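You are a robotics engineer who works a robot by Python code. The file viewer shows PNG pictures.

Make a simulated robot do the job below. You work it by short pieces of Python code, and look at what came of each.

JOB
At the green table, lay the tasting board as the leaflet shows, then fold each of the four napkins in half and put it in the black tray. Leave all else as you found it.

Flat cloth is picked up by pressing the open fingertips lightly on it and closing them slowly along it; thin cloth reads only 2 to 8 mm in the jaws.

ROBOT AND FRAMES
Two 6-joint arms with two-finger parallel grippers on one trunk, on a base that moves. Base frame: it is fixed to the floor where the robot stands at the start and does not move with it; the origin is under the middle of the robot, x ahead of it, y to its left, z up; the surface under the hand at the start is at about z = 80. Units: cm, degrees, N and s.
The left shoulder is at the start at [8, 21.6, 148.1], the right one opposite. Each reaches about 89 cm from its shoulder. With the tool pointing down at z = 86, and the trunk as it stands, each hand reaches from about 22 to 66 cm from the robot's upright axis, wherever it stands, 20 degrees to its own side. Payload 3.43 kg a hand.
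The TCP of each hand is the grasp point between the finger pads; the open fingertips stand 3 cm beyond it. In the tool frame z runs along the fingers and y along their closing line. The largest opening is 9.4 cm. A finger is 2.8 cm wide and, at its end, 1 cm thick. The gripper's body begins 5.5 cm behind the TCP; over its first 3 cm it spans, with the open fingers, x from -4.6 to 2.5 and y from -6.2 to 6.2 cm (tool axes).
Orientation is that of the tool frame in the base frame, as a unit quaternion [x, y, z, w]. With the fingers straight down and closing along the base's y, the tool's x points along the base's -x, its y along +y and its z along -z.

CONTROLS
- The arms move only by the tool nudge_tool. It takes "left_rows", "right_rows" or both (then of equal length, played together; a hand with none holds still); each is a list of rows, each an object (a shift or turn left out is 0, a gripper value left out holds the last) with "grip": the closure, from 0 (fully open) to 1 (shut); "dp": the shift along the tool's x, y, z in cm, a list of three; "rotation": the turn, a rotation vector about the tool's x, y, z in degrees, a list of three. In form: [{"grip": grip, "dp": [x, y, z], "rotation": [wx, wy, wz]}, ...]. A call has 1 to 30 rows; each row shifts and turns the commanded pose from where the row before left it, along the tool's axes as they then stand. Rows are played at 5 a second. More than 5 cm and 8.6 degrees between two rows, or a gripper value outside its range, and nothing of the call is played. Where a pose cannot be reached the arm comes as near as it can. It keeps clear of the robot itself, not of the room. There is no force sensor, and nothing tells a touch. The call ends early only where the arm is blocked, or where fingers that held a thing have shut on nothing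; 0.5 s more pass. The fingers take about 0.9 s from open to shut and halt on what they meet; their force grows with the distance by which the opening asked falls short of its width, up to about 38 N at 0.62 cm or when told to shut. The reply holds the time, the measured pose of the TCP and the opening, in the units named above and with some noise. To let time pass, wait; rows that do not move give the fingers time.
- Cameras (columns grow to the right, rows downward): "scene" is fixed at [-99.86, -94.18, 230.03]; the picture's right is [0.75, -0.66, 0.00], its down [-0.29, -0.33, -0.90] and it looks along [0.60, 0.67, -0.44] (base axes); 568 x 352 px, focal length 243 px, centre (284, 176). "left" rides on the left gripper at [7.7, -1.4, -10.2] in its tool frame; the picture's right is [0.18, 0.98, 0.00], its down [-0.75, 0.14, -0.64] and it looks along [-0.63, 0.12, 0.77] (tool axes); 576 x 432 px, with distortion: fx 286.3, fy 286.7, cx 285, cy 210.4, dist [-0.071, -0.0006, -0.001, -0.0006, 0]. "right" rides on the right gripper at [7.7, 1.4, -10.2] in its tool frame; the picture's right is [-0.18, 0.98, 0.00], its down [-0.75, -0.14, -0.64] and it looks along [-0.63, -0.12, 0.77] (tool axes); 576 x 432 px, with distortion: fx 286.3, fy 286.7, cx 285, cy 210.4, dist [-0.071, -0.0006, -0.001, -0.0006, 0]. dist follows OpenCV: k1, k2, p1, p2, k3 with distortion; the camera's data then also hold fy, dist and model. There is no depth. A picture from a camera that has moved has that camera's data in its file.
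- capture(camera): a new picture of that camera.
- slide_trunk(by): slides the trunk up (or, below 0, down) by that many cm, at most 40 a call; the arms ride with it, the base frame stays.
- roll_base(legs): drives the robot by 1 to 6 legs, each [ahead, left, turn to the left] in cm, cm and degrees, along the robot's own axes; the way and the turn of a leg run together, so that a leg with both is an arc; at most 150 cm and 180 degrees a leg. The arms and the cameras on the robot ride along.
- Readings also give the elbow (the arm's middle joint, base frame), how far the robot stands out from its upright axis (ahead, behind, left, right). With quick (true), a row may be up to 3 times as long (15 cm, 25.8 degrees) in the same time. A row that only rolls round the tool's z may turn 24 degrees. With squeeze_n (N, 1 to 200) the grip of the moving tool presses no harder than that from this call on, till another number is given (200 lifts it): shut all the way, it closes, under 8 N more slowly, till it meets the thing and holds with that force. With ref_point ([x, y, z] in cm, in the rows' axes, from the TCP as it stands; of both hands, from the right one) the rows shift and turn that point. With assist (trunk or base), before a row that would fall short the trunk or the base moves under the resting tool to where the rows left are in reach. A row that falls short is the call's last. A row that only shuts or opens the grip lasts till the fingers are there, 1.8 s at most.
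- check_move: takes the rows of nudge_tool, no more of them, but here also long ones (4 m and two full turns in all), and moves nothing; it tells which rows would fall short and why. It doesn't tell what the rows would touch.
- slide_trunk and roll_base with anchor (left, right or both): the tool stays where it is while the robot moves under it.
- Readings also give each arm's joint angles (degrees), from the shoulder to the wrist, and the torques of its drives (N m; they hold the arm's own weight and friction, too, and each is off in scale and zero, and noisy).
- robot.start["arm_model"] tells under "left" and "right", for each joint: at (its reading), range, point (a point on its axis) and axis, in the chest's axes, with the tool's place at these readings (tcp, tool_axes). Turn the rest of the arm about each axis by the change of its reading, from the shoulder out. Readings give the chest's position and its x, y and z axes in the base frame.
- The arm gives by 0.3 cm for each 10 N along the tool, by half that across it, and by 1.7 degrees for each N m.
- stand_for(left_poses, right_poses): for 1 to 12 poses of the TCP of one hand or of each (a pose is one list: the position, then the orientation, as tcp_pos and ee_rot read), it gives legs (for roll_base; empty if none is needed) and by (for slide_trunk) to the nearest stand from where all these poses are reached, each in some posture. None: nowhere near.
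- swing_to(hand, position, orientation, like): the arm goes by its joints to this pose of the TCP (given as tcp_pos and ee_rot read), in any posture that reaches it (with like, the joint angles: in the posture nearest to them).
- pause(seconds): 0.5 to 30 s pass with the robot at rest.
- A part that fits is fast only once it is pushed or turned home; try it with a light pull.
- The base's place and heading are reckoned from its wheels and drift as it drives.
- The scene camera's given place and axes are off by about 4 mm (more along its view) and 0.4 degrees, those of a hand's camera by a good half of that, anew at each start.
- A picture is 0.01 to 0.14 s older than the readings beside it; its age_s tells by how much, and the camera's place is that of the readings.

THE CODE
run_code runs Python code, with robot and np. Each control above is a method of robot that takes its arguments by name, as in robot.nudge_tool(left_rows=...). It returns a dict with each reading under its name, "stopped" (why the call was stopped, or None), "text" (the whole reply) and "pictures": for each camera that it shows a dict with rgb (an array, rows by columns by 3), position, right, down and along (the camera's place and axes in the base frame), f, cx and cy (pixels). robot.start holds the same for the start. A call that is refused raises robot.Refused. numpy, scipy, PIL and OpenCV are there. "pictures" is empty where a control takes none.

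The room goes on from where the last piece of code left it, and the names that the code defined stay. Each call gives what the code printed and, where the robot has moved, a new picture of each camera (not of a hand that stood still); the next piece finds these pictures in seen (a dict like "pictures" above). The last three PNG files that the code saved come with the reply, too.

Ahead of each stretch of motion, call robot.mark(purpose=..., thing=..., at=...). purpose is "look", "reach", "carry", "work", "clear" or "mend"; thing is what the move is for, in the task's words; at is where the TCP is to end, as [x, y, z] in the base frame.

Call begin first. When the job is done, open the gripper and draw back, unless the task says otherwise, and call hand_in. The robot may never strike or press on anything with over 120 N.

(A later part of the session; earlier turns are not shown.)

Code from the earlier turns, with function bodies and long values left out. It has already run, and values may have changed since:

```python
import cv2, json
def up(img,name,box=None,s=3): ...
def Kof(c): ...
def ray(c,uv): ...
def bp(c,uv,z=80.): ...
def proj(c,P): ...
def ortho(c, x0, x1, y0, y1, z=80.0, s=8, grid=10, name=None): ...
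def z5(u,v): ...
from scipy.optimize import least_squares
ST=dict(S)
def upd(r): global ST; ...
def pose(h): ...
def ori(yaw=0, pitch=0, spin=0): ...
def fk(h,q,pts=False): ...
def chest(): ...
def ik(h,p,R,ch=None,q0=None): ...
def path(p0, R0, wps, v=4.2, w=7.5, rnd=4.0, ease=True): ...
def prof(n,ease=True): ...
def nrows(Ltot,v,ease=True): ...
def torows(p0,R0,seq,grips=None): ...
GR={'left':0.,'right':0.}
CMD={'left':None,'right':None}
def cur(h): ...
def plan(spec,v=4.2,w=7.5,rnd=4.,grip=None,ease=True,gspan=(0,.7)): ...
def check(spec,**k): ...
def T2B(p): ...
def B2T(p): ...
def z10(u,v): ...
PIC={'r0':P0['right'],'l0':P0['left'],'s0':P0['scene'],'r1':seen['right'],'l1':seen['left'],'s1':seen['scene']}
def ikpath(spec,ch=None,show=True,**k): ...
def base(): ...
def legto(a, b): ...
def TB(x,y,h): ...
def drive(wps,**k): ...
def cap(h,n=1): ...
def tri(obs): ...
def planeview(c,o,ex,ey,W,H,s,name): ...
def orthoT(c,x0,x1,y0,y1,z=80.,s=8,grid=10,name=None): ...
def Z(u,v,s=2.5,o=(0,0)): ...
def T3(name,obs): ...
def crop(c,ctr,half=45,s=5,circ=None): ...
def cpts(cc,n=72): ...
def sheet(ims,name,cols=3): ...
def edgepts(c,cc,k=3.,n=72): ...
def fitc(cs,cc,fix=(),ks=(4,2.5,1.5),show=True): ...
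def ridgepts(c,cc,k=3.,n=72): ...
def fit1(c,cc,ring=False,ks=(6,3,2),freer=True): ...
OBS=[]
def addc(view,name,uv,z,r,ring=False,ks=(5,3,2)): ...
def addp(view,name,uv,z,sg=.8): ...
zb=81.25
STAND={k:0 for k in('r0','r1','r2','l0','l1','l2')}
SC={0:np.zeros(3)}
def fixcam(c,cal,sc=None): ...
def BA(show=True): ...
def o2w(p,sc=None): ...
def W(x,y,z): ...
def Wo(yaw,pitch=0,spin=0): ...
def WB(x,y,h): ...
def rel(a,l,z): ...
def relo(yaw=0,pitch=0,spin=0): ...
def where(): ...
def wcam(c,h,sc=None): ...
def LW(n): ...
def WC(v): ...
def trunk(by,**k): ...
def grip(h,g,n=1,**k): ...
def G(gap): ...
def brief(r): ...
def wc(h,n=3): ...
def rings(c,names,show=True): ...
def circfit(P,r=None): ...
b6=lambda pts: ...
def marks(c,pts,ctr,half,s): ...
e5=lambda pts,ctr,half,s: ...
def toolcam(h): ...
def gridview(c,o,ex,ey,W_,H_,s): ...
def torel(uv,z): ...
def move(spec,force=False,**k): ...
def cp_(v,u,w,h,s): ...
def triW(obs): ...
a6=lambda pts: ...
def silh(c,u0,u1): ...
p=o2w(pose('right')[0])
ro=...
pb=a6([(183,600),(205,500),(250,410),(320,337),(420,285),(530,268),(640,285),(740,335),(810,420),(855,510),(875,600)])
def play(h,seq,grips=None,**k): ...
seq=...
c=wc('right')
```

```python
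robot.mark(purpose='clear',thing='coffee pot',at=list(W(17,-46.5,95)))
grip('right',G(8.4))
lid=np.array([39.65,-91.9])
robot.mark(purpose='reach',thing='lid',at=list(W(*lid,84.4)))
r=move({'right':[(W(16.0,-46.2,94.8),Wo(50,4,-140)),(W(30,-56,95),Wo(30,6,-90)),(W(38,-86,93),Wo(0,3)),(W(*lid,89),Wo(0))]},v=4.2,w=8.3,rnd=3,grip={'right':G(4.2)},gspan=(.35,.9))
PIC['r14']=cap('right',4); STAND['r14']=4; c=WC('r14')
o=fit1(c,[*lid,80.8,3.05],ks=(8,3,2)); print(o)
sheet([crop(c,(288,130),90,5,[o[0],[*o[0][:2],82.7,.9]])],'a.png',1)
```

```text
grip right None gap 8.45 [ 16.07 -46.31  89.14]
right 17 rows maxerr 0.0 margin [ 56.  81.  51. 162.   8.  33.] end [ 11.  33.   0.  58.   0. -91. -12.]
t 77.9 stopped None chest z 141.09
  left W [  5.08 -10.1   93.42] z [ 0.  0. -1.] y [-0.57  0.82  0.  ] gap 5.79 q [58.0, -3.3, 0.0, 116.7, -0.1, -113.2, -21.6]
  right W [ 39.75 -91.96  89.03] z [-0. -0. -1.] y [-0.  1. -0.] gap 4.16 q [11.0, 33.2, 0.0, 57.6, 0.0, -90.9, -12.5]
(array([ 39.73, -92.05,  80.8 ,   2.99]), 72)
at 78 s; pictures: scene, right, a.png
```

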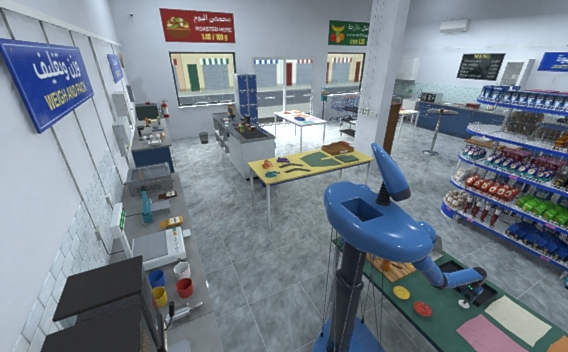

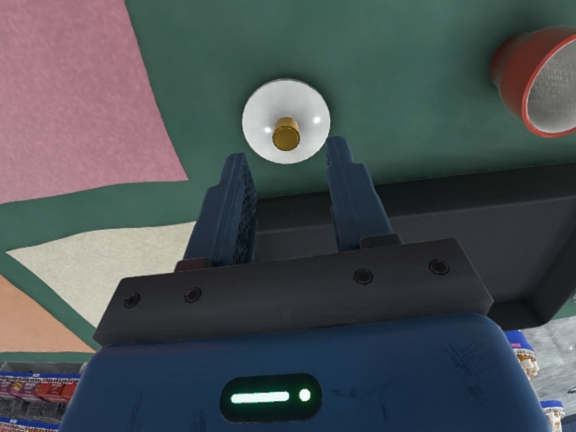

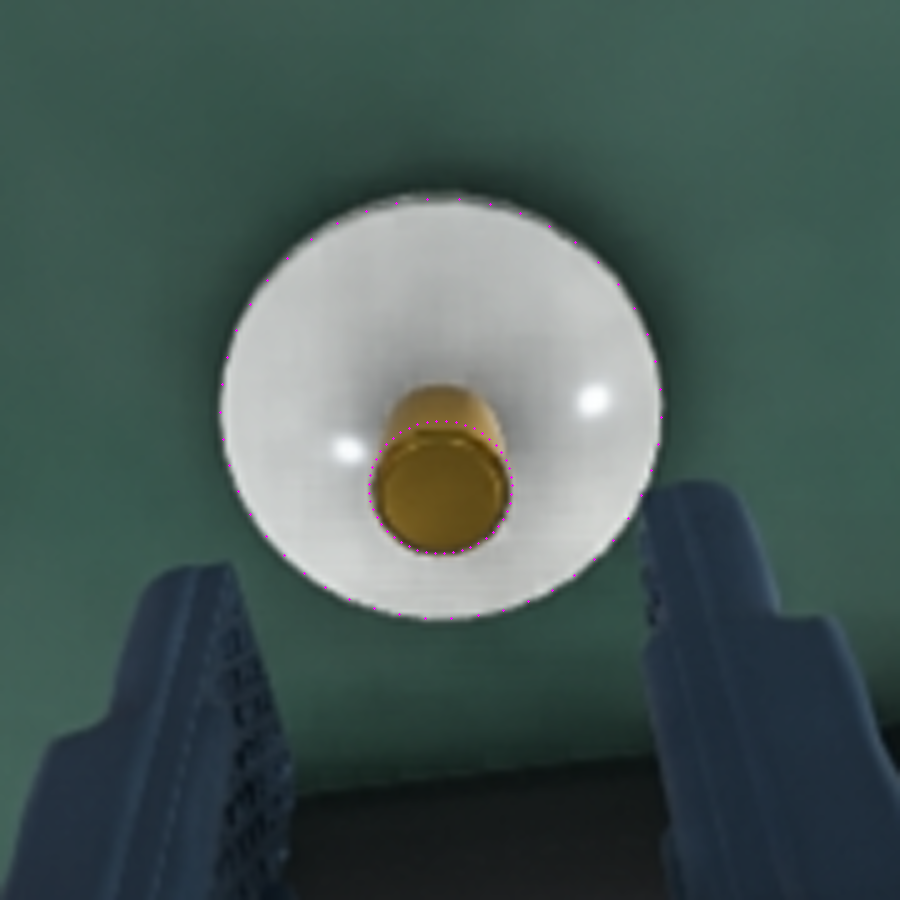

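```python
r=move({'right':[(W(39.7,-92.13,84.5),Wo(0))]},v=2.2,grip={'right':G(3.6)})
grip('right',1,squeeze_n=12)
PIC['r15']=cap('right',4); STAND['r15']=4; c=WC('r15'); pk=o2w(pose('right')[0])
o=fit1(c,[39.73,-92.05,80.8,3.0],ks=(8,3,2)); print(o,pk)
robot.mark(purpose='carry',thing='lid',at=list(W(16.3,-34.1,90.3)))
r=move({'right':[(W(39.7,-92.1,93.5),Wo(0)),(W(30,-52,94.3),Wo(0)),(W(20,-35,94),Wo(0)),(W(16.3,-34.1,93.3),Wo(0))]},v=4.2,rnd=4)
PIC['r16']=cap('right',4); STAND['r16']=4
sheet([crop(PIC['r15'],(288,130),100,3.5),crop(PIC['r16'],(288,130),100,3.5)],'a.png',2)
```

```text
right 3 rows maxerr 0.0 margin [ 96.  89.  44. 164.  27. 159.] end [ 11.  35.   0.  46.   0. -81. -13.]
t 78.9 stopped None chest z 141.09
  left W [  5.09 -10.1   93.42] z [ 0.  0. -1.] y [-0.57  0.82  0.  ] gap 5.79 q [58.0, -3.3, 0.0, 116.7, -0.1, -113.2, -21.6]
  right W [ 39.72 -92.03  84.48] z [-0. -0. -1.] y [-0.  1. -0.] gap 3.58 q [11.1, 35.3, 0.0, 45.7, -0.1, -81.0, -12.5]
grip right None gap 1.63 [ 39.73 -92.03  84.52]
(array([ 39.77, -92.04,  80.8 ,   2.99]), 51) [ 39.73 -92.03  84.52]
right 20 rows maxerr 0.0 margin [ 49.  88.  48. 164.   9. 115.] end [-58.  33.   0.  65.   0. -98.  57.]
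Traceback (most recent call last):
  File "code46", line 7, in <module>
    r=move({'right':[(W(39.7,-92.1,93.5),Wo(0)),(W(30,-52,94.3),Wo(0)),(W(20,-35,94),Wo(0)),(W(16.3,-34.1,93.3),Wo(0))]},v=4.2,rnd=4)
  File "code34", line 6, in move
    if 'every row is in reach' not in t and not force: raise Exception(t)
                                                       ^^^^^^^^^^^^^^^^^^
Exception: right hand would fall short: row 20 (row 20: the arm would meet the robot's body; short by 1.3 cm and 0.0 degrees; no clear posture reaches the last pose from here; it does with the base 0.0 cm ahead and 10.0 to the left; it does with the tool turned by [13.0, 8.0, 0.0] degrees about the base axes; with assist the robot looks for a place from which the rows are in reach)
at 81 s; pictures: scene, right
```

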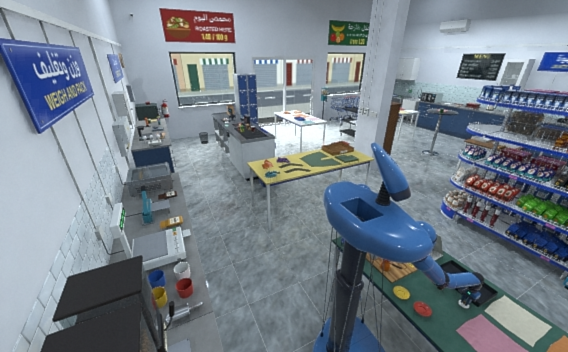

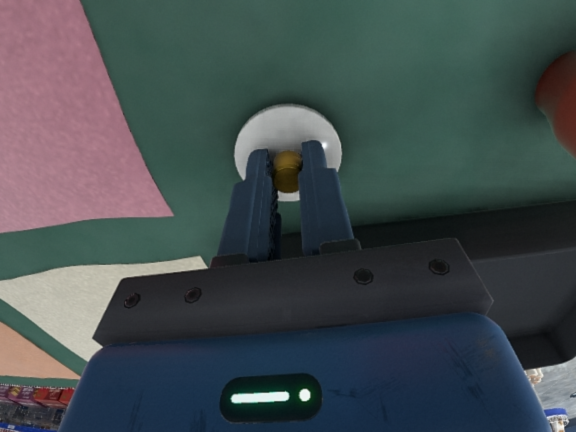

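```python
c=WC('r12'); c['rgb']=((PIC['r11']['rgb'].astype(float)+PIC['r12']['rgb'])/2).astype('u1') if False else c['rgb']
up(c['rgb'],'a.png',(440,0,576,160),7)
up(c['rgb'],'b.png',(460,175,576,285),9)
o=fit1(c,[11.15,-82.04,81.55,5.15],ks=(8,3,2)); print('red',o)
o=fit1(c,[9,-67.4,81.55,5.15],ks=(8,3,2)); print('yel',o)
```

```text
red (array([ 10.89, -82.14,  81.55,   5.23]), 35)
yel (array([  8.71, -67.34,  81.55,   5.26]), 46)
at 81 s; pictures: a.png, b.png
```

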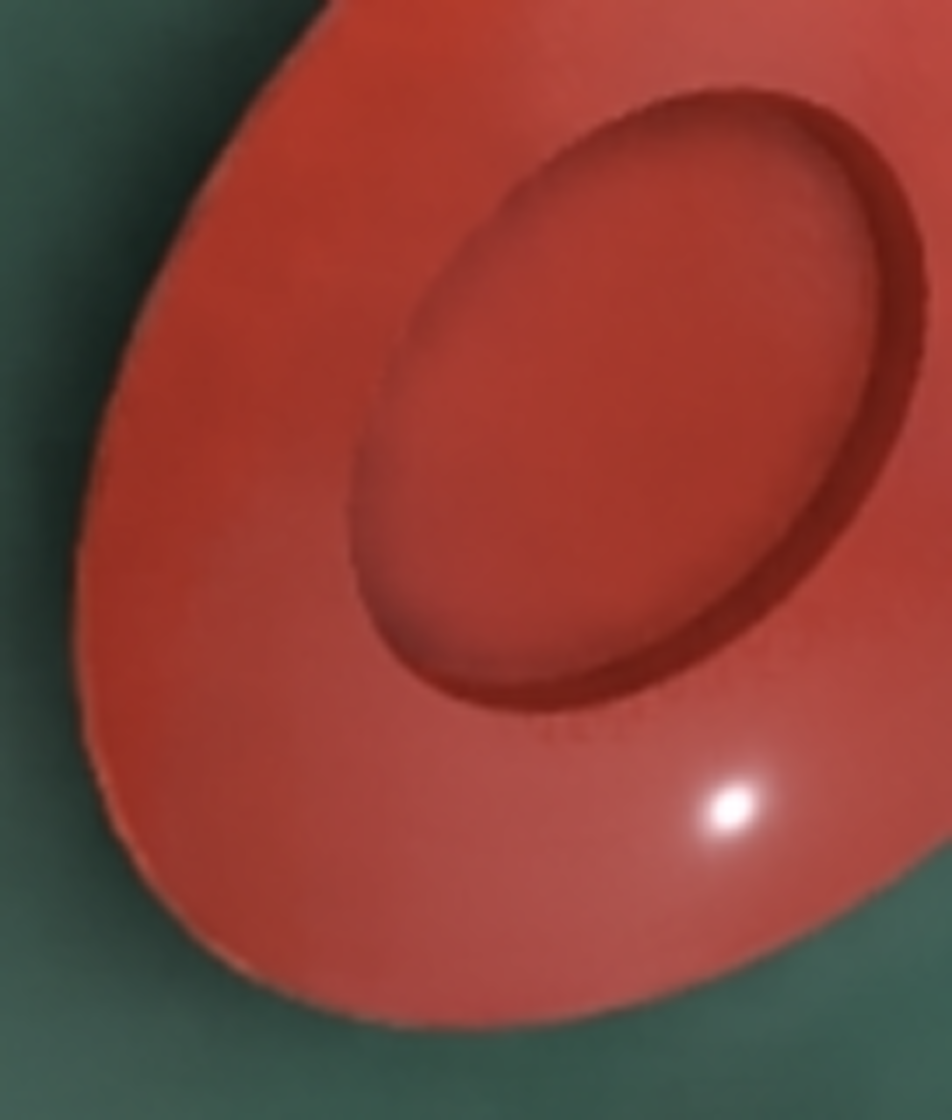

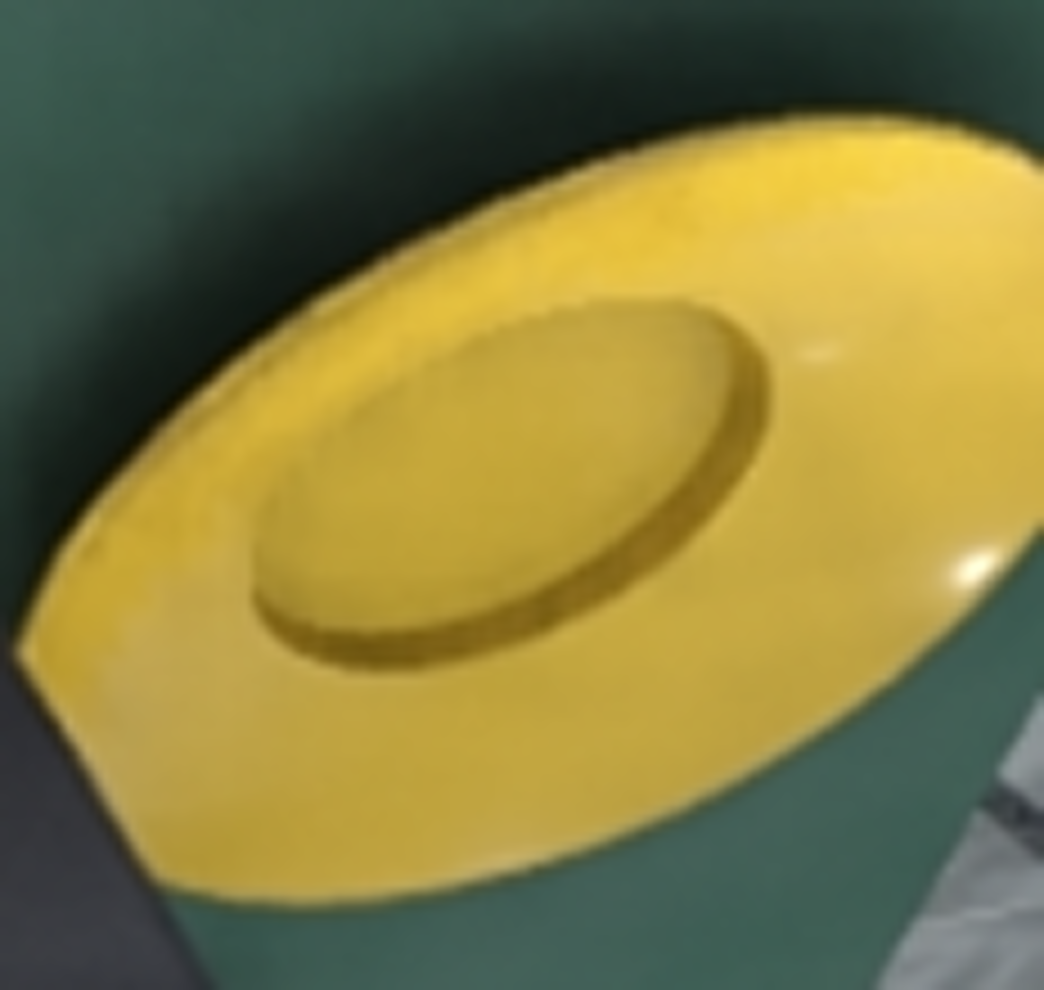

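```python
A=lambda pts:[Z(u,v,7,(440,0)) for u,v in pts]; B_=lambda pts:[Z(u,v,9,(460,175)) for u,v in pts]
def coax(c,groups,z0):
    # first group at height z0; others: unknown z and r on the same axis
    x,_=circfit(bp(c,groups[0],z0)); out=[x]
    for g in groups[1:]:
        s=least_squares(lambda y:np.hypot(*(bp(c,g,y[0])[:,:2]-x[:2]).T)-y[1],[z0-1,2.5]); out.append((s.x,abs(s.fun).max().round(2)))
    return out
print(coax(c,[A([(330,0),(215,180),(130,350),(76,600),(110,800),(240,970),(460,1030),(700,985),(950,840)]),A([(730,87),(860,130),(928,300),(880,500),(740,640),(540,714),(400,665),(348,510),(420,310),(570,145)]),A([(820,135),(878,290),(850,430),(760,560),(620,660),(520,682),(440,672)])],81.55))
print(coax(c,[B_([(60,560),(250,350),(520,190),(850,110),(1020,155),(1030,540),(850,710),(600,845),(320,908),(170,888)]),B_([(650,297),(740,320),(773,400),(720,510),(560,625),(390,672),(280,640),(252,560),(350,410),(500,325)]),B_([(728,360),(715,430),(640,520),(520,595),(390,632),(300,620)])],81.55))
```

```text
[array([ 10.85, -82.13,   5.24]), (array([80.68,  2.53]), np.float64(0.08)), (array([80.16,  2.43]), np.float64(0.03))]
[array([  8.7 , -67.32,   5.27]), (array([80.63,  2.53]), np.float64(0.05)), (array([80.2 ,  2.39]), np.float64(0.03))]
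at 81 s; pictures: none, as the robot has not moved
```

```python
def chW(x,y,h,z=None):
    b=WB(x,y,h); return (np.array([b[0],b[1],z or ST['chest position'][2]]),b[2])
ch=chW(-27,-42,18)
for n,p,o in[('bowl',(16.3,-34,90.3),Wo(18)),('bowl up',(16.3,-34,93.5),Wo(18)),('Ypick',(12.5,-67.3,83.3),Wo(-90)),('Yup',(12.5,-67.3,90),Wo(-90)),('Rpick',(14.6,-82.1,83.3),Wo(-90)),('Bpick',(6.5,-10.5,83.3),Wo(120)),('Bpick2',(13.1,-8.5,83.3),Wo(90)),('Yplace',(33,-50.9,84.9),Wo(-90)),('Rplace',(33,-37.4,84.9),Wo(-90)),('Bplace',(33,-23.8,84.9),Wo(90)),('Bplace2',(29.5,-20.2,84.9),Wo(0))]:
    print(n,ik('right',W(*p),o,ch,[0,20,0,80,0,-100,0]))
```

```text
bowl (array([ -23.87,    6.02,    0.  ,  100.24,    0.01, -106.27,   23.88]), 0.0)
bowl up (array([ -23.87,    7.11,    0.  ,  104.76,    0.01, -111.88,   23.88]), 0.0)
Ypick (array([ 34.04, -14.78,   0.  , 109.05,  -0.  , -94.28,  73.96]), 0.0)
Yup (array([  34.04,  -14.08,    0.  ,  120.53,   -0.  , -106.46,   73.96]), 0.0)
Rpick (array([ 56.89,  -0.81,   0.  ,  95.63,  -0.01, -94.83,  51.12]), 0.0)
Bpick (array([-50.76,  31.97,   0.  ,  49.22,   0.01, -81.19, -51.24]), 0.0)
Bpick2 (array([-45.36,  51.19,   0.  ,  12.49,   0.02, -63.3 , -26.65]), 0.21)
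Yplace (array([  6.7 ,  18.1 ,   0.  ,  74.2 ,   0.01, -92.32, 101.3 ]), 0.0)
Rplace (array([ -8.33,  26.46,   0.  ,  61.34,   0.01, -87.81, 116.33]), 0.0)
Bplace (array([-20.38,  52.69,   0.  ,  12.49,   0.01, -65.16, -51.63]), 0.02)
Bplace2 (array([-25.32,  48.21,   0.  ,  21.82,   0.01, -70.04,  43.32]), 0.0)
at 81 s; pictures: none, as the robot has not moved
```

```python
robot.mark(purpose='carry',thing='lid',at=list(W(16.3,-34.1,90.3)))
r=move({'right':[(W(39.7,-92.05,92),Wo(0)),(rel(50,-15,94),relo(0))]},v=4.2,rnd=4)
r=drive([WB(-26.5,-42,18)]); where()
```

```text
right 9 rows maxerr 0.0 margin [ 96.  79.  48. 164.   4. 159.] end [  -9.   13.    0.   98.    0. -111.    9.]
t 83.3 stopped None chest z 141.09
  left W [  5.09 -10.1   93.42] z [ 0.  0. -1.] y [-0.57  0.82  0.  ] gap 5.79 q [58.0, -3.3, 0.0, 116.7, -0.1, -113.2, -21.6]
  right W [ 28.43 -74.7   93.94] z [ 0. -0. -1.] y [ 0.02  1.   -0.  ] gap 1.63 q [-8.9, 12.4, 0.0, 98.7, -0.1, -110.8, 9.0]
legs [[-2.9 17.2 19.4]]
t 85.5 stopped None chest z 141.09
  left W [-17.78  12.01  93.36] z [ 0.  0. -1.] y [-0.81  0.58  0.  ] gap 5.79 q [58.1, -3.2, 0.0, 116.7, -0.1, -113.3, -21.7]
  right W [ 25.71 -41.23  94.04] z [ 0.01  0.   -1.  ] y [-0.31  0.95 -0.  ] gap 1.63 q [-8.8, 12.5, 0.0, 98.7, 0.0, -110.9, 8.9]
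aim [ 13.5 -32.4   4.4] got [ 13.37 -32.61   4.34] T [-23.01 -45.6 ] 19.635863231763047
base W [-26.52 -42.26] 18.0 L [-17.78  12.01  93.36] R [ 25.71 -41.23  94.04]
at 86 s; pictures: scene, right, left
```

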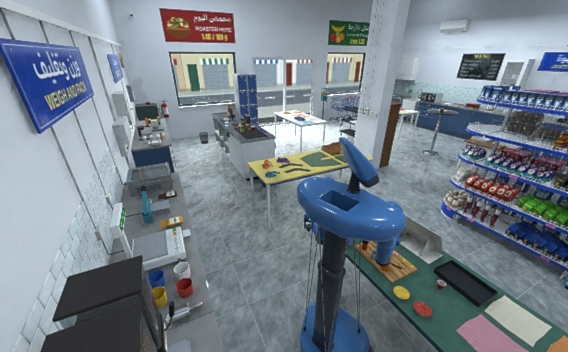

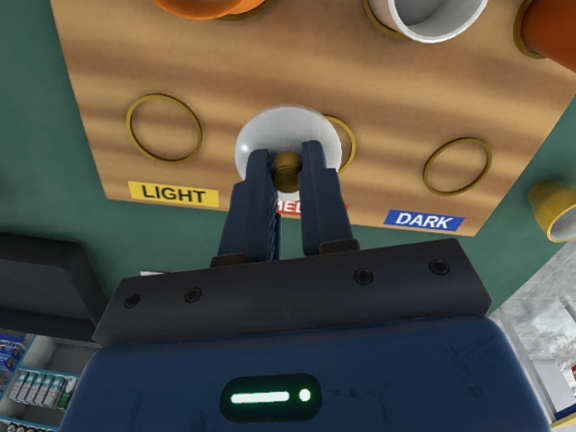

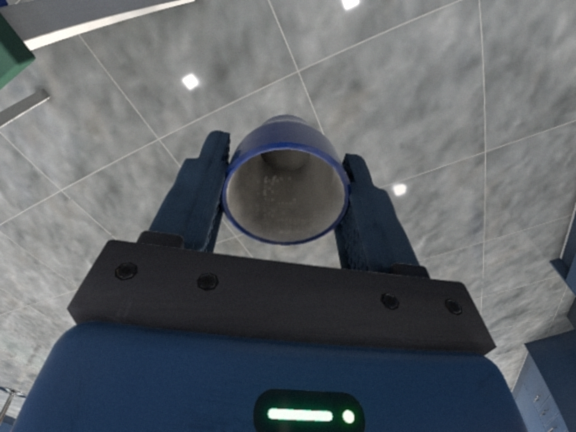

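```python
def ridgepts(c,cc,k=3.,n=72):
    im=cv2.GaussianBlur(c['rgb'].astype('f4'),(0,0),.5)
    uv=proj(c,cpts(cc,n)); tg=np.roll(uv,-1,0)-np.roll(uv,1,0); nr=np.c_[tg[:,1],-tg[:,0]]; nr/=np.linalg.norm(nr,axis=1)[:,None]+1e-9
    wpx=.45*286/np.linalg.norm(np.array(cc[:3])-c['position'])
    K=k+wpx/2+2; ds=np.arange(-K,K+.01,.25); P=uv[:,None]+nr[:,None]*ds[None,:,None]
    V=cv2.remap(im,P[...,0].astype('f4'),P[...,1].astype('f4'),cv2.INTER_CUBIC); out=[]
    for i in range(n):
        e=V[i,[0,-1]]
        if not((e[:,0]>e[:,2]*1.25).all() and (e[:,0]<e[:,2]*2.6).all() and 8<uv[i,0]<568 and 8<uv[i,1]<424): continue
        f=V[i,:,2]/np.linspace(e[0,2],e[1,2],len(ds)); j=f.argmin()
        if f[j]>.85: continue
        th=(f[j]+1)/2+.05 if wpx<4 else max(.72,(f[j]+1)/2); a=b=j
        while a>0 and f[a]<th: a-=1
        while b<len(ds)-1 and f[b]<th: b+=1
        if a==0 or b==len(ds)-1 or (b-a)*.25>wpx*1.6+2.5: continue
        out.append((P[i,a]+P[i,b])/2)
    return np.array(out)
PIC['r17']=cap('right',4); STAND['r17']=5; SC[5]=SC[4].copy()
def addw(view,name,z,r,ring=False,ks=(8,3,2),sg=.4):
    c=WC(view); p=LW(name); o=fit1(c,[p[0],p[1],z,r],ring,ks)
    if o is None or o[1]<28: print('skip',view,name,o); return
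    print(view,name,'seen-map',o[0][:2]-p[:2],'r',o[0][3].round(2),o[1]); OBS.append((view,name,proj(c,o[0][:3])[0],sg))
for v,n,q in[('r17','ringY',3.05),('r17','ringB',3.05),('r13','ringY',3.05),('r9','ringB',3.05),('r9','ringR',3.05),('r7','ringR',3.05),('r8','ringP',3.92),('r8','ringY',3.05)]: addw(v,n,81.4,q,True)
addw('r12','sY',81.55,5.15,sg=.6); addw('r12','sR',81.55,5.15,sg=.8)
addp('r17','c4',(108,200),zb,1.); addp('r17','c3',(487,237),zb,1.5)
BA(); CUR=SC[5].copy(); NST=5; where()
```

```text
r17 ringY seen-map [ 0.05 -0.46] r 3.01 72
r17 ringB seen-map [ 0.22 -0.54] r 3.04 72
r13 ringY seen-map [-0.24 -0.5 ] r 3.03 68
r9 ringB seen-map [ 0.23 -0.11] r 3.07 57
r9 ringR seen-map [ 0.19 -0.08] r 3.05 62
r7 ringR seen-map [0.2  0.02] r 3.05 72
r8 ringP seen-map [ 0.28 -0.03] r 3.96 48
r8 ringY seen-map [ 0.26 -0.06] r 3.03 61
r12 sY seen-map [-0.27  0.04] r 5.26 46
r12 sR seen-map [-0.25 -0.1 ] r 5.23 35
cal {'r': array([-0.13, -0.16, -0.5 , -0.23, -0.15, -0.03]), 'l': array([-0.21, -0.19, -0.06, -0.22,  0.18, -0.11])} 
stands {0: array([0., 0., 0.]), 1: array([-2.02, -0.07, -1.58]), 2: array([-3.22,  2.74, -3.42]), 3: array([-3.21,  2.52, -3.12]), 4: array([-2.51,  2.96, -1.64]), 5: array([-2.69,  3.31, -1.36])}
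c1 [ 41.92 -53.41  81.42] T [ 10.02 -58.13  81.42]
c2 [ 53.05 -13.39  81.24] T [ 10.19 -16.59  81.24]
c3 [ 79.64 -20.64  81.47] T [ 37.75 -16.57  81.47]
c4 [ 68.67 -60.73  81.43] T [ 37.74 -58.14  81.43]
cupB [ 99.36 -15.46  84.89] T [55.4  -6.37 84.89]
cupR [ 64.32 -78.32  84.87] T [ 38.19 -76.24  84.87]
cupY [ 74.91 -13.15  84.95] T [ 31.21 -10.59  84.95]
ringB [ 69.42 -25.51  81.5 ] T [ 29.17 -23.97  81.5 ]
ringP [ 51.03 -43.24  81.5 ] T [ 16.12 -45.92  81.5 ]
ringR [ 65.82 -38.53  81.5 ] T [ 29.14 -37.47  81.5 ]
ringS [ 54.16 -31.7   81.5 ] T [ 16.09 -33.96  81.5 ]
ringT [ 57.16 -21.11  81.5 ] T [ 16.19 -22.95  81.5 ]
ringY [ 62.22 -51.52  81.5 ] T [ 29.1  -50.95  81.5 ]
sB [54.21 -5.52 81.7 ] T [ 9.23 -8.69 81.7 ]
sR [ 36.55 -76.89  81.69] T [ 11.03 -82.19  81.69]
sY [ 38.34 -62.08  81.7 ] T [  8.84 -67.44  81.7 ]
st1 [ 91.58 -23.41  80.03] T [ 49.99 -16.09  80.03]
st2 [ 82.21 -64.06  80.18] T [ 51.69 -57.77  80.18]
sugar [ 87.95 -14.91  84.71] T [44.25 -8.85 84.71]
tFL [121.73 -14.84  79.2 ] T [76.82  0.14 79.2 ]
tNL [47.49  5.11 79.74] T [-0.06 -0.21 79.74]
tumb [ 42.15 -34.18  87.41] T [  5.16 -39.51  87.41]
l0 rms 0.16 max 0.3; l1 rms 1.16 max 2.9; l10 rms 0.19 max 0.4; l2 rms 0.54 max 1.1; l3 rms 0.56 max 0.9; l6 rms 0.23 max 0.5; r0 rms 0.2 max 0.4; r1 rms 0.32 max 1.2; r10 rms 0.09 max 0.1; r12 rms 0.13 max 0.1; r13 rms 0.07 max 0.1; r17 rms 4.06 max 11.5; r2 rms 0.5 max 1.2; r3 rms 0.32 max 0.7; r5 rms 0.43 max 1.4; r6 rms 0.66 max 1.9; r7 rms 0.04 max 0.0; r8 rms 0.07 max 0.1; r9 rms 0.11 max 0.1; base W [-26.7  -42.03] 18.3 L [-18.24  12.29  93.36] R [ 25.52 -40.72  94.04]
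at 86 s; pictures: none, as the robot has not moved
```

```python
OBS=[o for o in OBS if not(o[0]=='r17' and o[1] in('c3','c4')) and not(o[0]=='l1' and o[1]=='c2')]
BA(); CUR=SC[5].copy(); where()
c=WC('r17'); p=o2w(pose('right')[0])
print('bowl',fit1(c,[16.2,-33.9,86.35,2.86],ks=(8,3,2)))
print('lid',fit1(c,[p[0],p[1],p[2]-3.7,3.0],ks=(5,3,2)),p)
c15=WC('r15'); print('lid at pick',fit1(c15,[39.6,-92.1,80.85,3.0],ks=(8,3,2)),o2w(ST and W(*pk),SC[4]) if False else '')
tc=toolcam('right'); print(tc['position'])
sheet([crop(PIC['r15'],(288,140),60,6),crop(PIC['r17'],(288,140),60,6)],'a.png',2)
```

```text
cal {'r': array([-0.14, -0.17, -0.51, -0.24, -0.15, -0.03]), 'l': array([-0.18, -0.21, -0.08, -0.22,  0.17, -0.13])} 
stands {0: array([0., 0., 0.]), 1: array([-2.02, -0.07, -1.56]), 2: array([-3.22,  2.74, -3.39]), 3: array([-3.21,  2.51, -3.11]), 4: array([-2.51,  2.95, -1.62]), 5: array([-2.71,  3.3 , -1.26])}
c1 [ 41.92 -53.42  81.42] T [ 10.02 -58.14  81.42]
c2 [ 53.08 -13.45  81.33] T [ 10.24 -16.64  81.33]
c3 [ 79.66 -20.69  81.43] T [ 37.78 -16.61  81.43]
c4 [ 68.64 -60.73  81.43] T [ 37.72 -58.14  81.43]
cupB [ 99.36 -15.44  84.89] T [55.4  -6.35 84.89]
cupR [ 64.33 -78.33  84.88] T [ 38.21 -76.25  84.88]
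cupY [ 74.9  -13.15  84.95] T [ 31.2  -10.59  84.95]
ringB [ 69.4  -25.5   81.51] T [ 29.16 -23.96  81.51]
ringP [ 51.03 -43.25  81.5 ] T [ 16.12 -45.92  81.5 ]
ringR [ 65.82 -38.54  81.5 ] T [ 29.14 -37.48  81.5 ]
ringS [ 54.16 -31.7   81.5 ] T [ 16.09 -33.96  81.5 ]
ringT [ 57.15 -21.1   81.51] T [ 16.18 -22.95  81.51]
ringY [ 62.23 -51.53  81.51] T [ 29.11 -50.96  81.51]
sB [54.19 -5.5  81.7 ] T [ 9.21 -8.68 81.7 ]
sR [ 36.56 -76.91  81.69] T [ 11.04 -82.21  81.69]
sY [ 38.33 -62.09  81.7 ] T [  8.85 -67.45  81.7 ]
st1 [ 91.57 -23.41  80.03] T [ 49.99 -16.09  80.03]
st2 [ 82.22 -64.07  80.19] T [ 51.69 -57.77  80.19]
sugar [ 87.94 -14.9   84.71] T [44.24 -8.84 84.71]
tFL [121.74 -14.81  79.19] T [76.82  0.16 79.19]
tNL [47.46  5.12 79.74] T [-0.09 -0.21 79.74]
tumb [ 42.15 -34.18  87.42] T [  5.16 -39.52  87.42]
l0 rms 0.17 max 0.4; l1 rms 0.13 max 0.2; l10 rms 0.19 max 0.4; l2 rms 0.53 max 1.1; l3 rms 0.56 max 1.0; l6 rms 0.21 max 0.5; r0 rms 0.33 max 1.0; r1 rms 0.32 max 1.2; r10 rms 0.09 max 0.1; r12 rms 0.12 max 0.1; r13 rms 0.07 max 0.1; r17 rms 0.02 max 0.0; r2 rms 0.51 max 1.1; r3 rms 0.32 max 0.7; r5 rms 0.41 max 1.5; r6 rms 0.57 max 1.5; r7 rms 0.04 max 0.0; r8 rms 0.07 max 0.1; r9 rms 0.13 max 0.2; base W [-26.71 -42.12] 18.4 L [-18.34  12.21  93.36] R [ 25.51 -40.72  94.04]
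bowl (array([ 16.16, -34.03,  86.35,   2.89]), 29)
lid (array([ 25.43, -40.84,  90.34,   3.  ]), 50) [ 25.51 -40.72  94.04]
lid at pick (array([ 39.67, -91.94,  80.85,   3.  ]), 53) 
[  8.14   1.29 -10.44]
at 86 s; pictures: a.png
```

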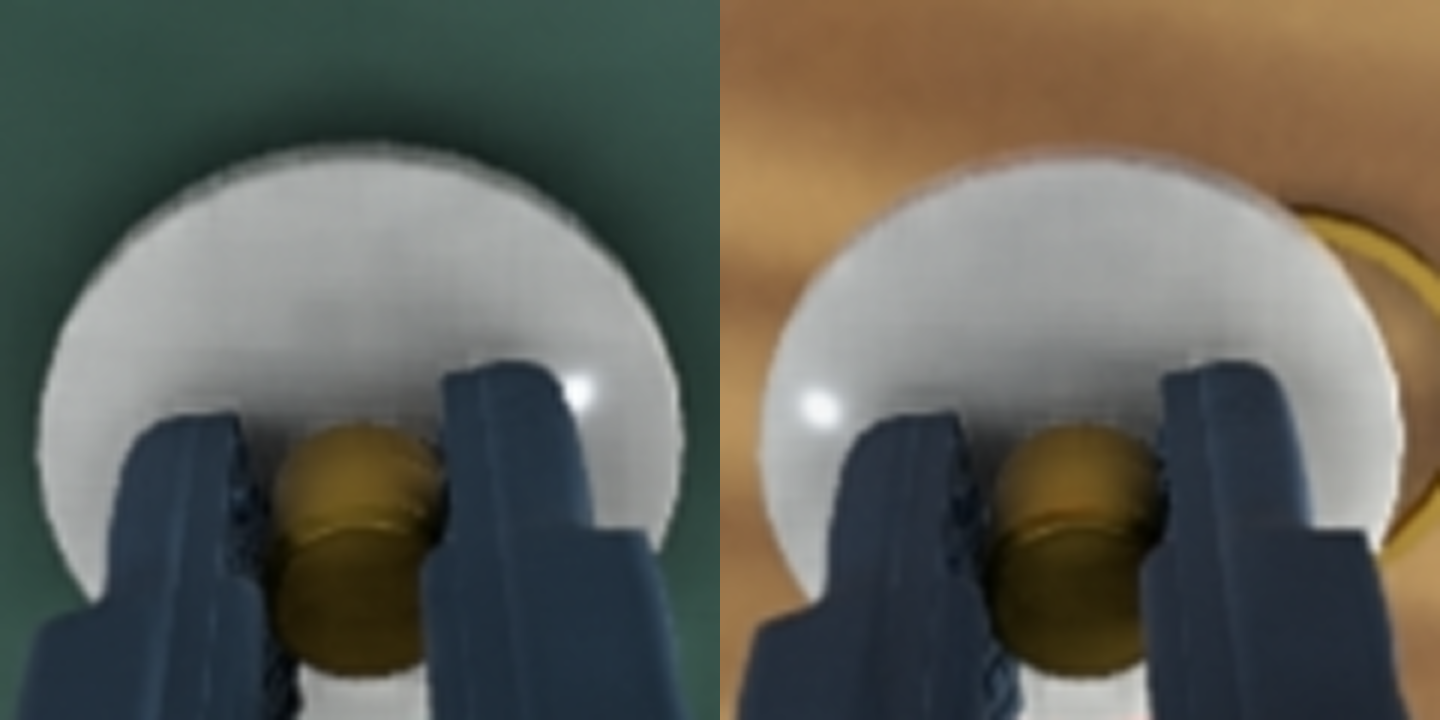

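```python
ZT=79.75; ZB=81.33
r=move({'right':[(W(17,-34.4,94),Wo(18.4)),(W(16.2,-33.88,92.3),Wo(18.4))]},v=3.2,rnd=1.5)
PIC['r18']=cap('right',4); STAND['r18']=5; c=WC('r18'); p=o2w(pose('right')[0])
o=fit1(c,[p[0],p[1],p[2]-3.7,3.0],ks=(5,3,2)); print(o,p)
sheet([crop(c,(288,140),80,6,[[16.13,-34.0,86.4,2.88],[16.1,-33.96,81.68,3.38]])],'a.png',1)
```

```text
right 5 rows maxerr 0.0 margin [ 83.  72.  42. 164.   3. 148.] end [ -24.    6.    0.  104.    0. -110.   24.]
t 87.0 stopped None chest z 141.09
  left W [-18.24  12.05  93.44] z [-0.  0. -1.] y [-0.82  0.58  0.  ] gap 5.79 q [58.1, -3.2, 0.0, 116.7, -0.1, -113.4, -21.7]
  right W [ 16.23 -34.08  92.28] z [-0.  0. -1.] y [-0.31  0.95  0.  ] gap 1.63 q [-24.2, 6.1, 0.0, 103.8, 0.2, -109.9, 24.4]
(array([ 16.1 , -34.2 ,  88.58,   3.01]), 51) [ 16.23 -34.08  92.28]
at 87 s; pictures: scene, right, a.png
```

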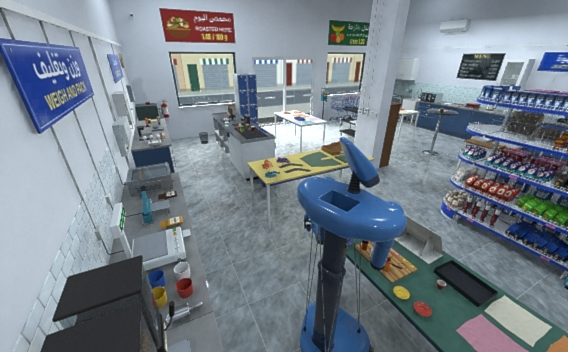

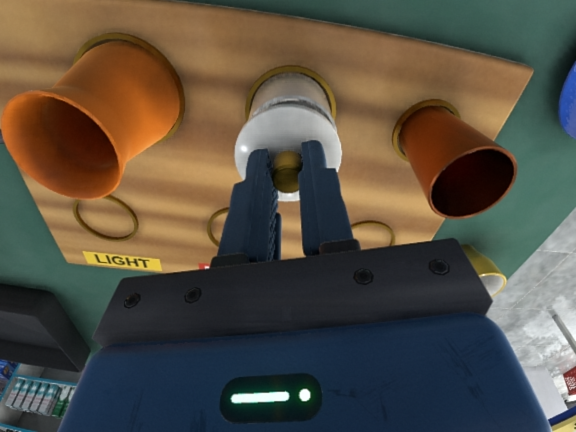

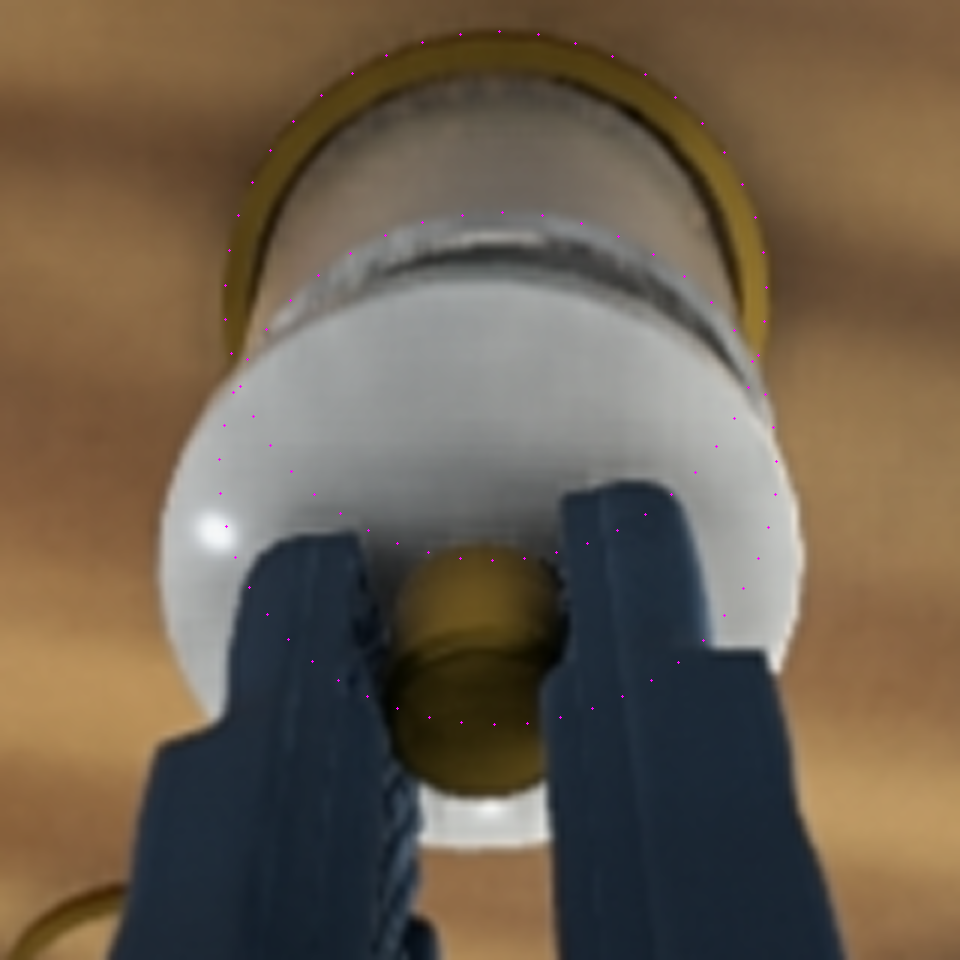

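```python
r=move({'right':[(W(16.26,-33.87,91.6),Wo(18.4)),(W(16.26,-33.87,90.2),Wo(18.4))]},v=.9,rnd=.3)
print(ST['right_joint torques'])
c=wc('right'); p=o2w(pose('right')[0]); print(fit1(c,[p[0],p[1],p[2]-3.7,3.0],ks=(5,3,2)))
sheet([crop(c,(288,140),80,6,[[16.13,-34.0,86.4,2.88],[16.1,-33.96,81.68,3.38]])],'a.png',1)
```

```text
right 4 rows maxerr 0.0 margin [ 82.  72.  44. 164.   6. 148.] end [ -25.    6.    0.  100.    0. -106.   24.]
t 88.4 stopped None chest z 141.09
  left W [-18.24  12.06  93.44] z [-0.  0. -1.] y [-0.82  0.58  0.  ] gap 5.79 q [58.1, -3.2, 0.0, 116.7, -0.1, -113.3, -21.7]
  right W [ 16.29 -33.86  90.21] z [-0.  0. -1.] y [-0.31  0.95  0.  ] gap 1.63 q [-24.4, 5.8, 0.0, 100.4, 0.2, -106.1, 24.5]
[-0.26, 8.97, -0.62, 7.17, 0.06, -0.02, -0.11]
(array([ 16.21, -33.98,  86.51,   3.  ]), 51)
at 88 s; pictures: scene, right, a.png
```

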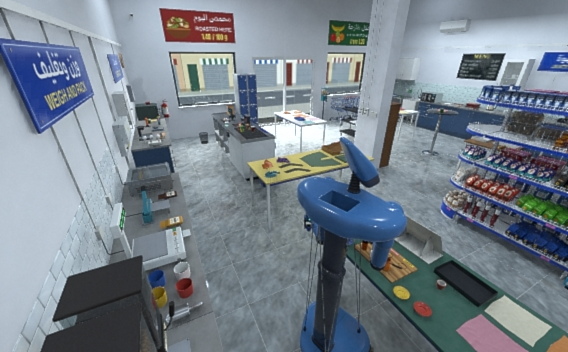

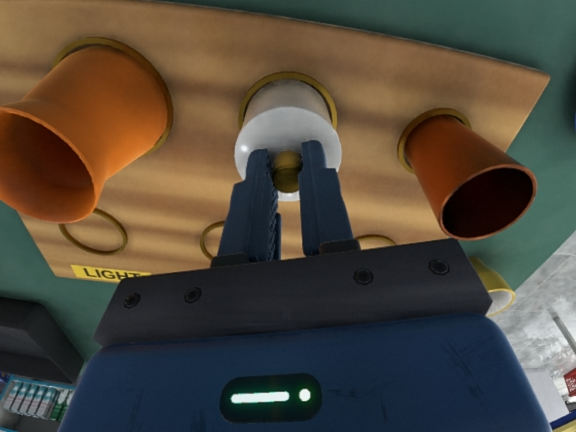

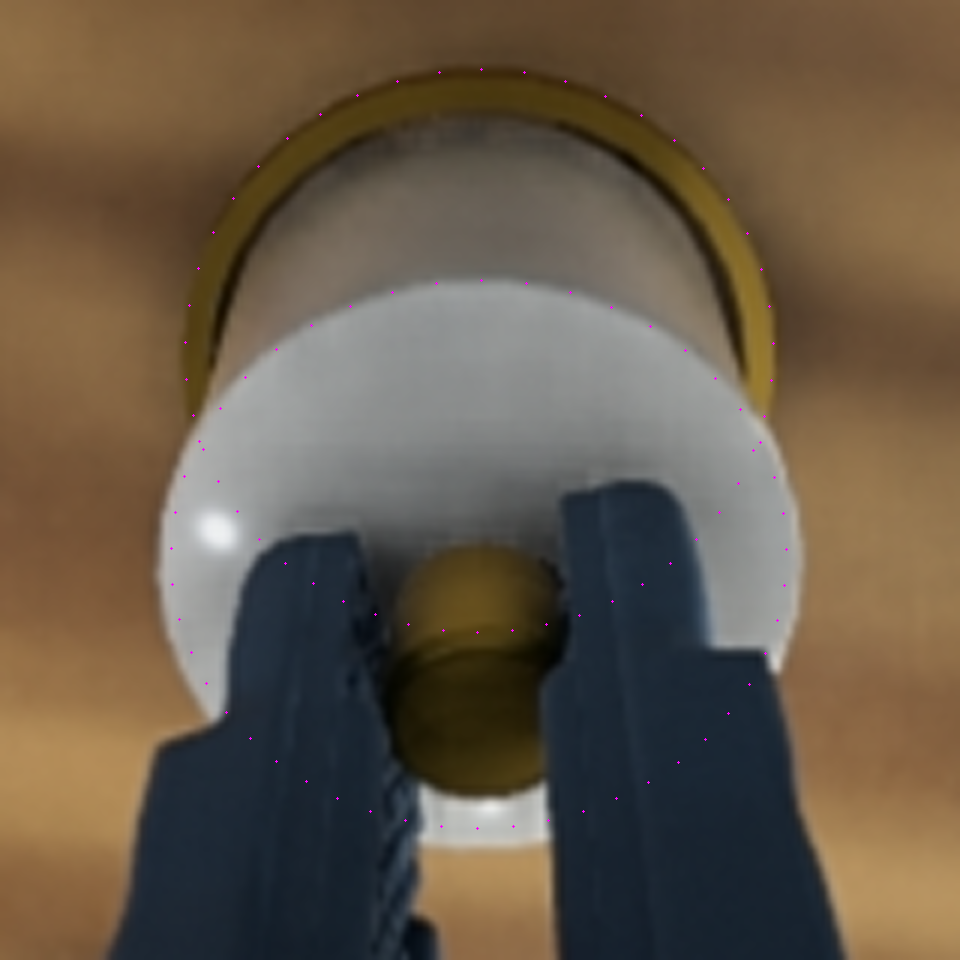

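```python
r=move({'right':[(W(16.26,-33.87,89.9),Wo(18.4))]},v=.9)
print(ST['right_joint torques'])
robot.mark(purpose='clear',thing='lid',at=list(W(16.26,-33.87,94)))
grip('right',G(3.4))
c=wc('right'); p=o2w(pose('right')[0])
for z in (86.2,86.4,86.6): print(fit1(c,[16.15,-34,z,3.0],ks=(5,3,2)))
```

```text
right 1 rows maxerr 0.0 margin [ 83.  72.  47. 164.   9. 148.] end [ -24.    6.    0.  100.    0. -106.   24.]
t 88.9 stopped None chest z 141.11
  left W [-18.3   12.03  93.47] z [-0.  0. -1.] y [-0.82  0.58  0.  ] gap 5.79 q [58.1, -3.2, 0.0, 116.6, -0.1, -113.3, -21.7]
  right W [ 16.28 -33.83  90.19] z [ 0.   -0.01 -1.  ] y [-0.31  0.95 -0.01] gap 1.63 q [-24.7, 6.0, 0.0, 100.0, -0.4, -106.2, 24.7]
[-0.45, 7.29, -0.55, 4.35, 0.21, 0.16, -0.07]
grip right None gap 3.3 [ 16.34 -33.94  90.28]
(array([ 16.06, -34.12,  86.2 ,   2.99]), 27)
(array([ 16.27, -33.91,  86.4 ,   3.01]), 25)
(array([ 16.21, -33.85,  86.6 ,   2.97]), 31)
at 90 s; pictures: scene, right
```

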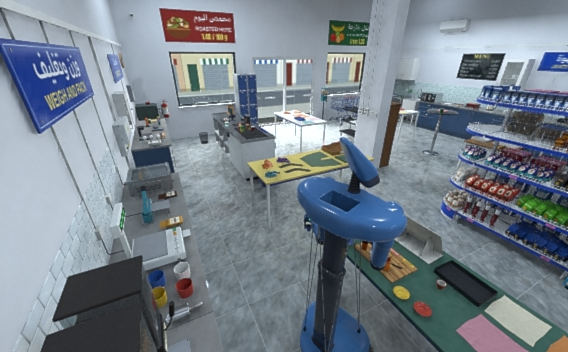

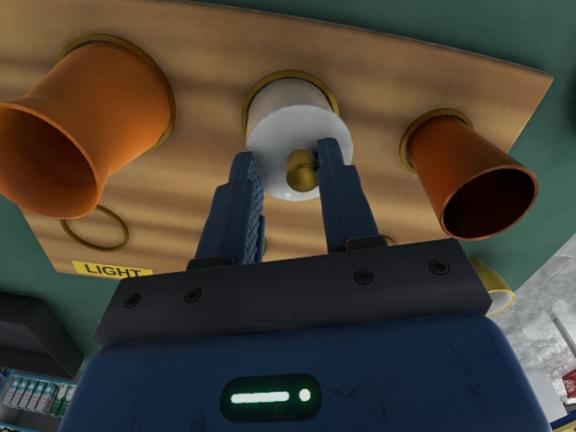

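```python
print(ST['right_joint torques'])
PIC['r19']=cap('right',6); STAND['r19']=5; c=WC('r19')
sheet([crop(c,(292,140),75,7,[[16.13,-34.0,86.5,3.0],[16.1,-33.96,81.68,3.38]])],'a.png',1)
for z in (86.4,86.6,86.8,87.0): print(fit1(c,[16.1+(86.5-z)*.5,-33.4,z,3.0],ks=(6,3,2)))
```

```text
[-1.05, 6.17, -0.66, 4.49, 0.65, 0.31, -0.05]
(array([ 16.21, -33.44,  86.4 ,   3.06]), 53)
(array([ 16.11, -33.47,  86.6 ,   3.02]), 57)
(array([ 15.99, -33.5 ,  86.8 ,   2.98]), 55)
(array([ 15.88, -33.52,  87.  ,   2.94]), 55)
at 90 s; pictures: a.png
```

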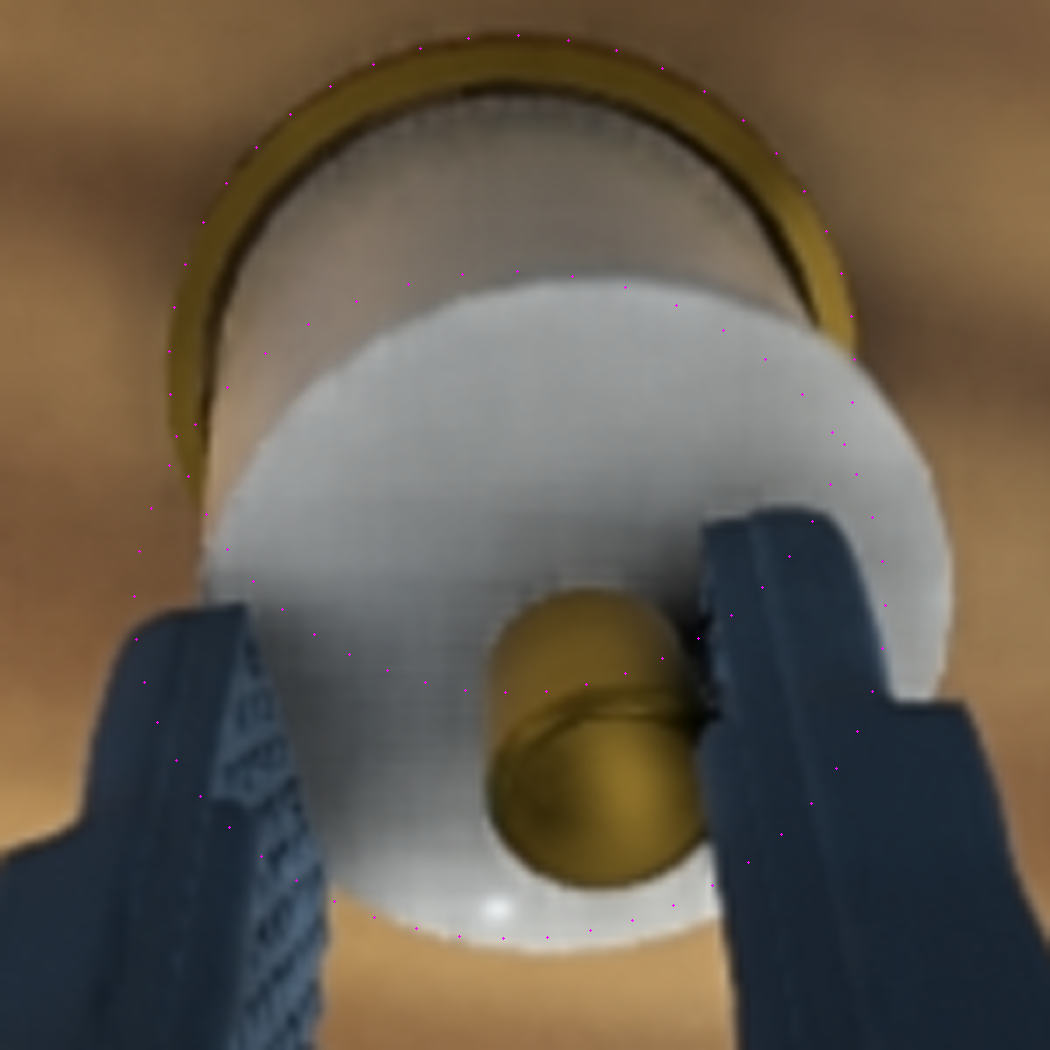

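```python
robot.mark(purpose='mend',thing='lid and sugar bowl',at=list(W(16.3,-34.2,92.5)))
CMD['right']=(W(16.26,-33.87,89.9),Wo(18.4))
seq=[(W(16.3,-34.0,90.05),Wo(18.4)),(W(16.33,-34.2,90.2),Wo(18.4)),(W(16.35,-34.3,90.4),Wo(18.4)),(W(16.35,-34.3,90.8),Wo(18.4)),(W(16.3,-34.2,91.6),Wo(18.4)),(W(16.3,-34.2,93),Wo(18.4))]
play('right',seq); CMD['right']=None
PIC['r20']=cap('right',6); STAND['r20']=5; c=WC('r20')
o=fit1(c,[16.15,-34,86.55,3.0],ks=(6,3,2)); print(o)
sheet([crop(c,(292,125),70,7,[[16.13,-34.0,86.55,3.0],[16.1,-33.96,81.68,3.38],[16.13,-34.0,88.45,.85]])],'a.png',1)
```

```text
t 91.3 stopped None chest z 141.09
  left W [-18.26  12.07  93.44] z [-0.  0. -1.] y [-0.82  0.58  0.  ] gap 5.79 q [58.1, -3.2, 0.0, 116.7, -0.1, -113.4, -21.7]
  right W [ 16.33 -34.13  92.98] z [ 0.   -0.01 -1.  ] y [-0.32  0.95 -0.01] gap 3.33 q [-24.4, 6.5, 0.0, 104.6, -0.4, -111.1, 23.8]
(array([ 16.21, -33.97,  86.55,   2.99]), 63)
at 91 s; pictures: scene, right, a.png
```

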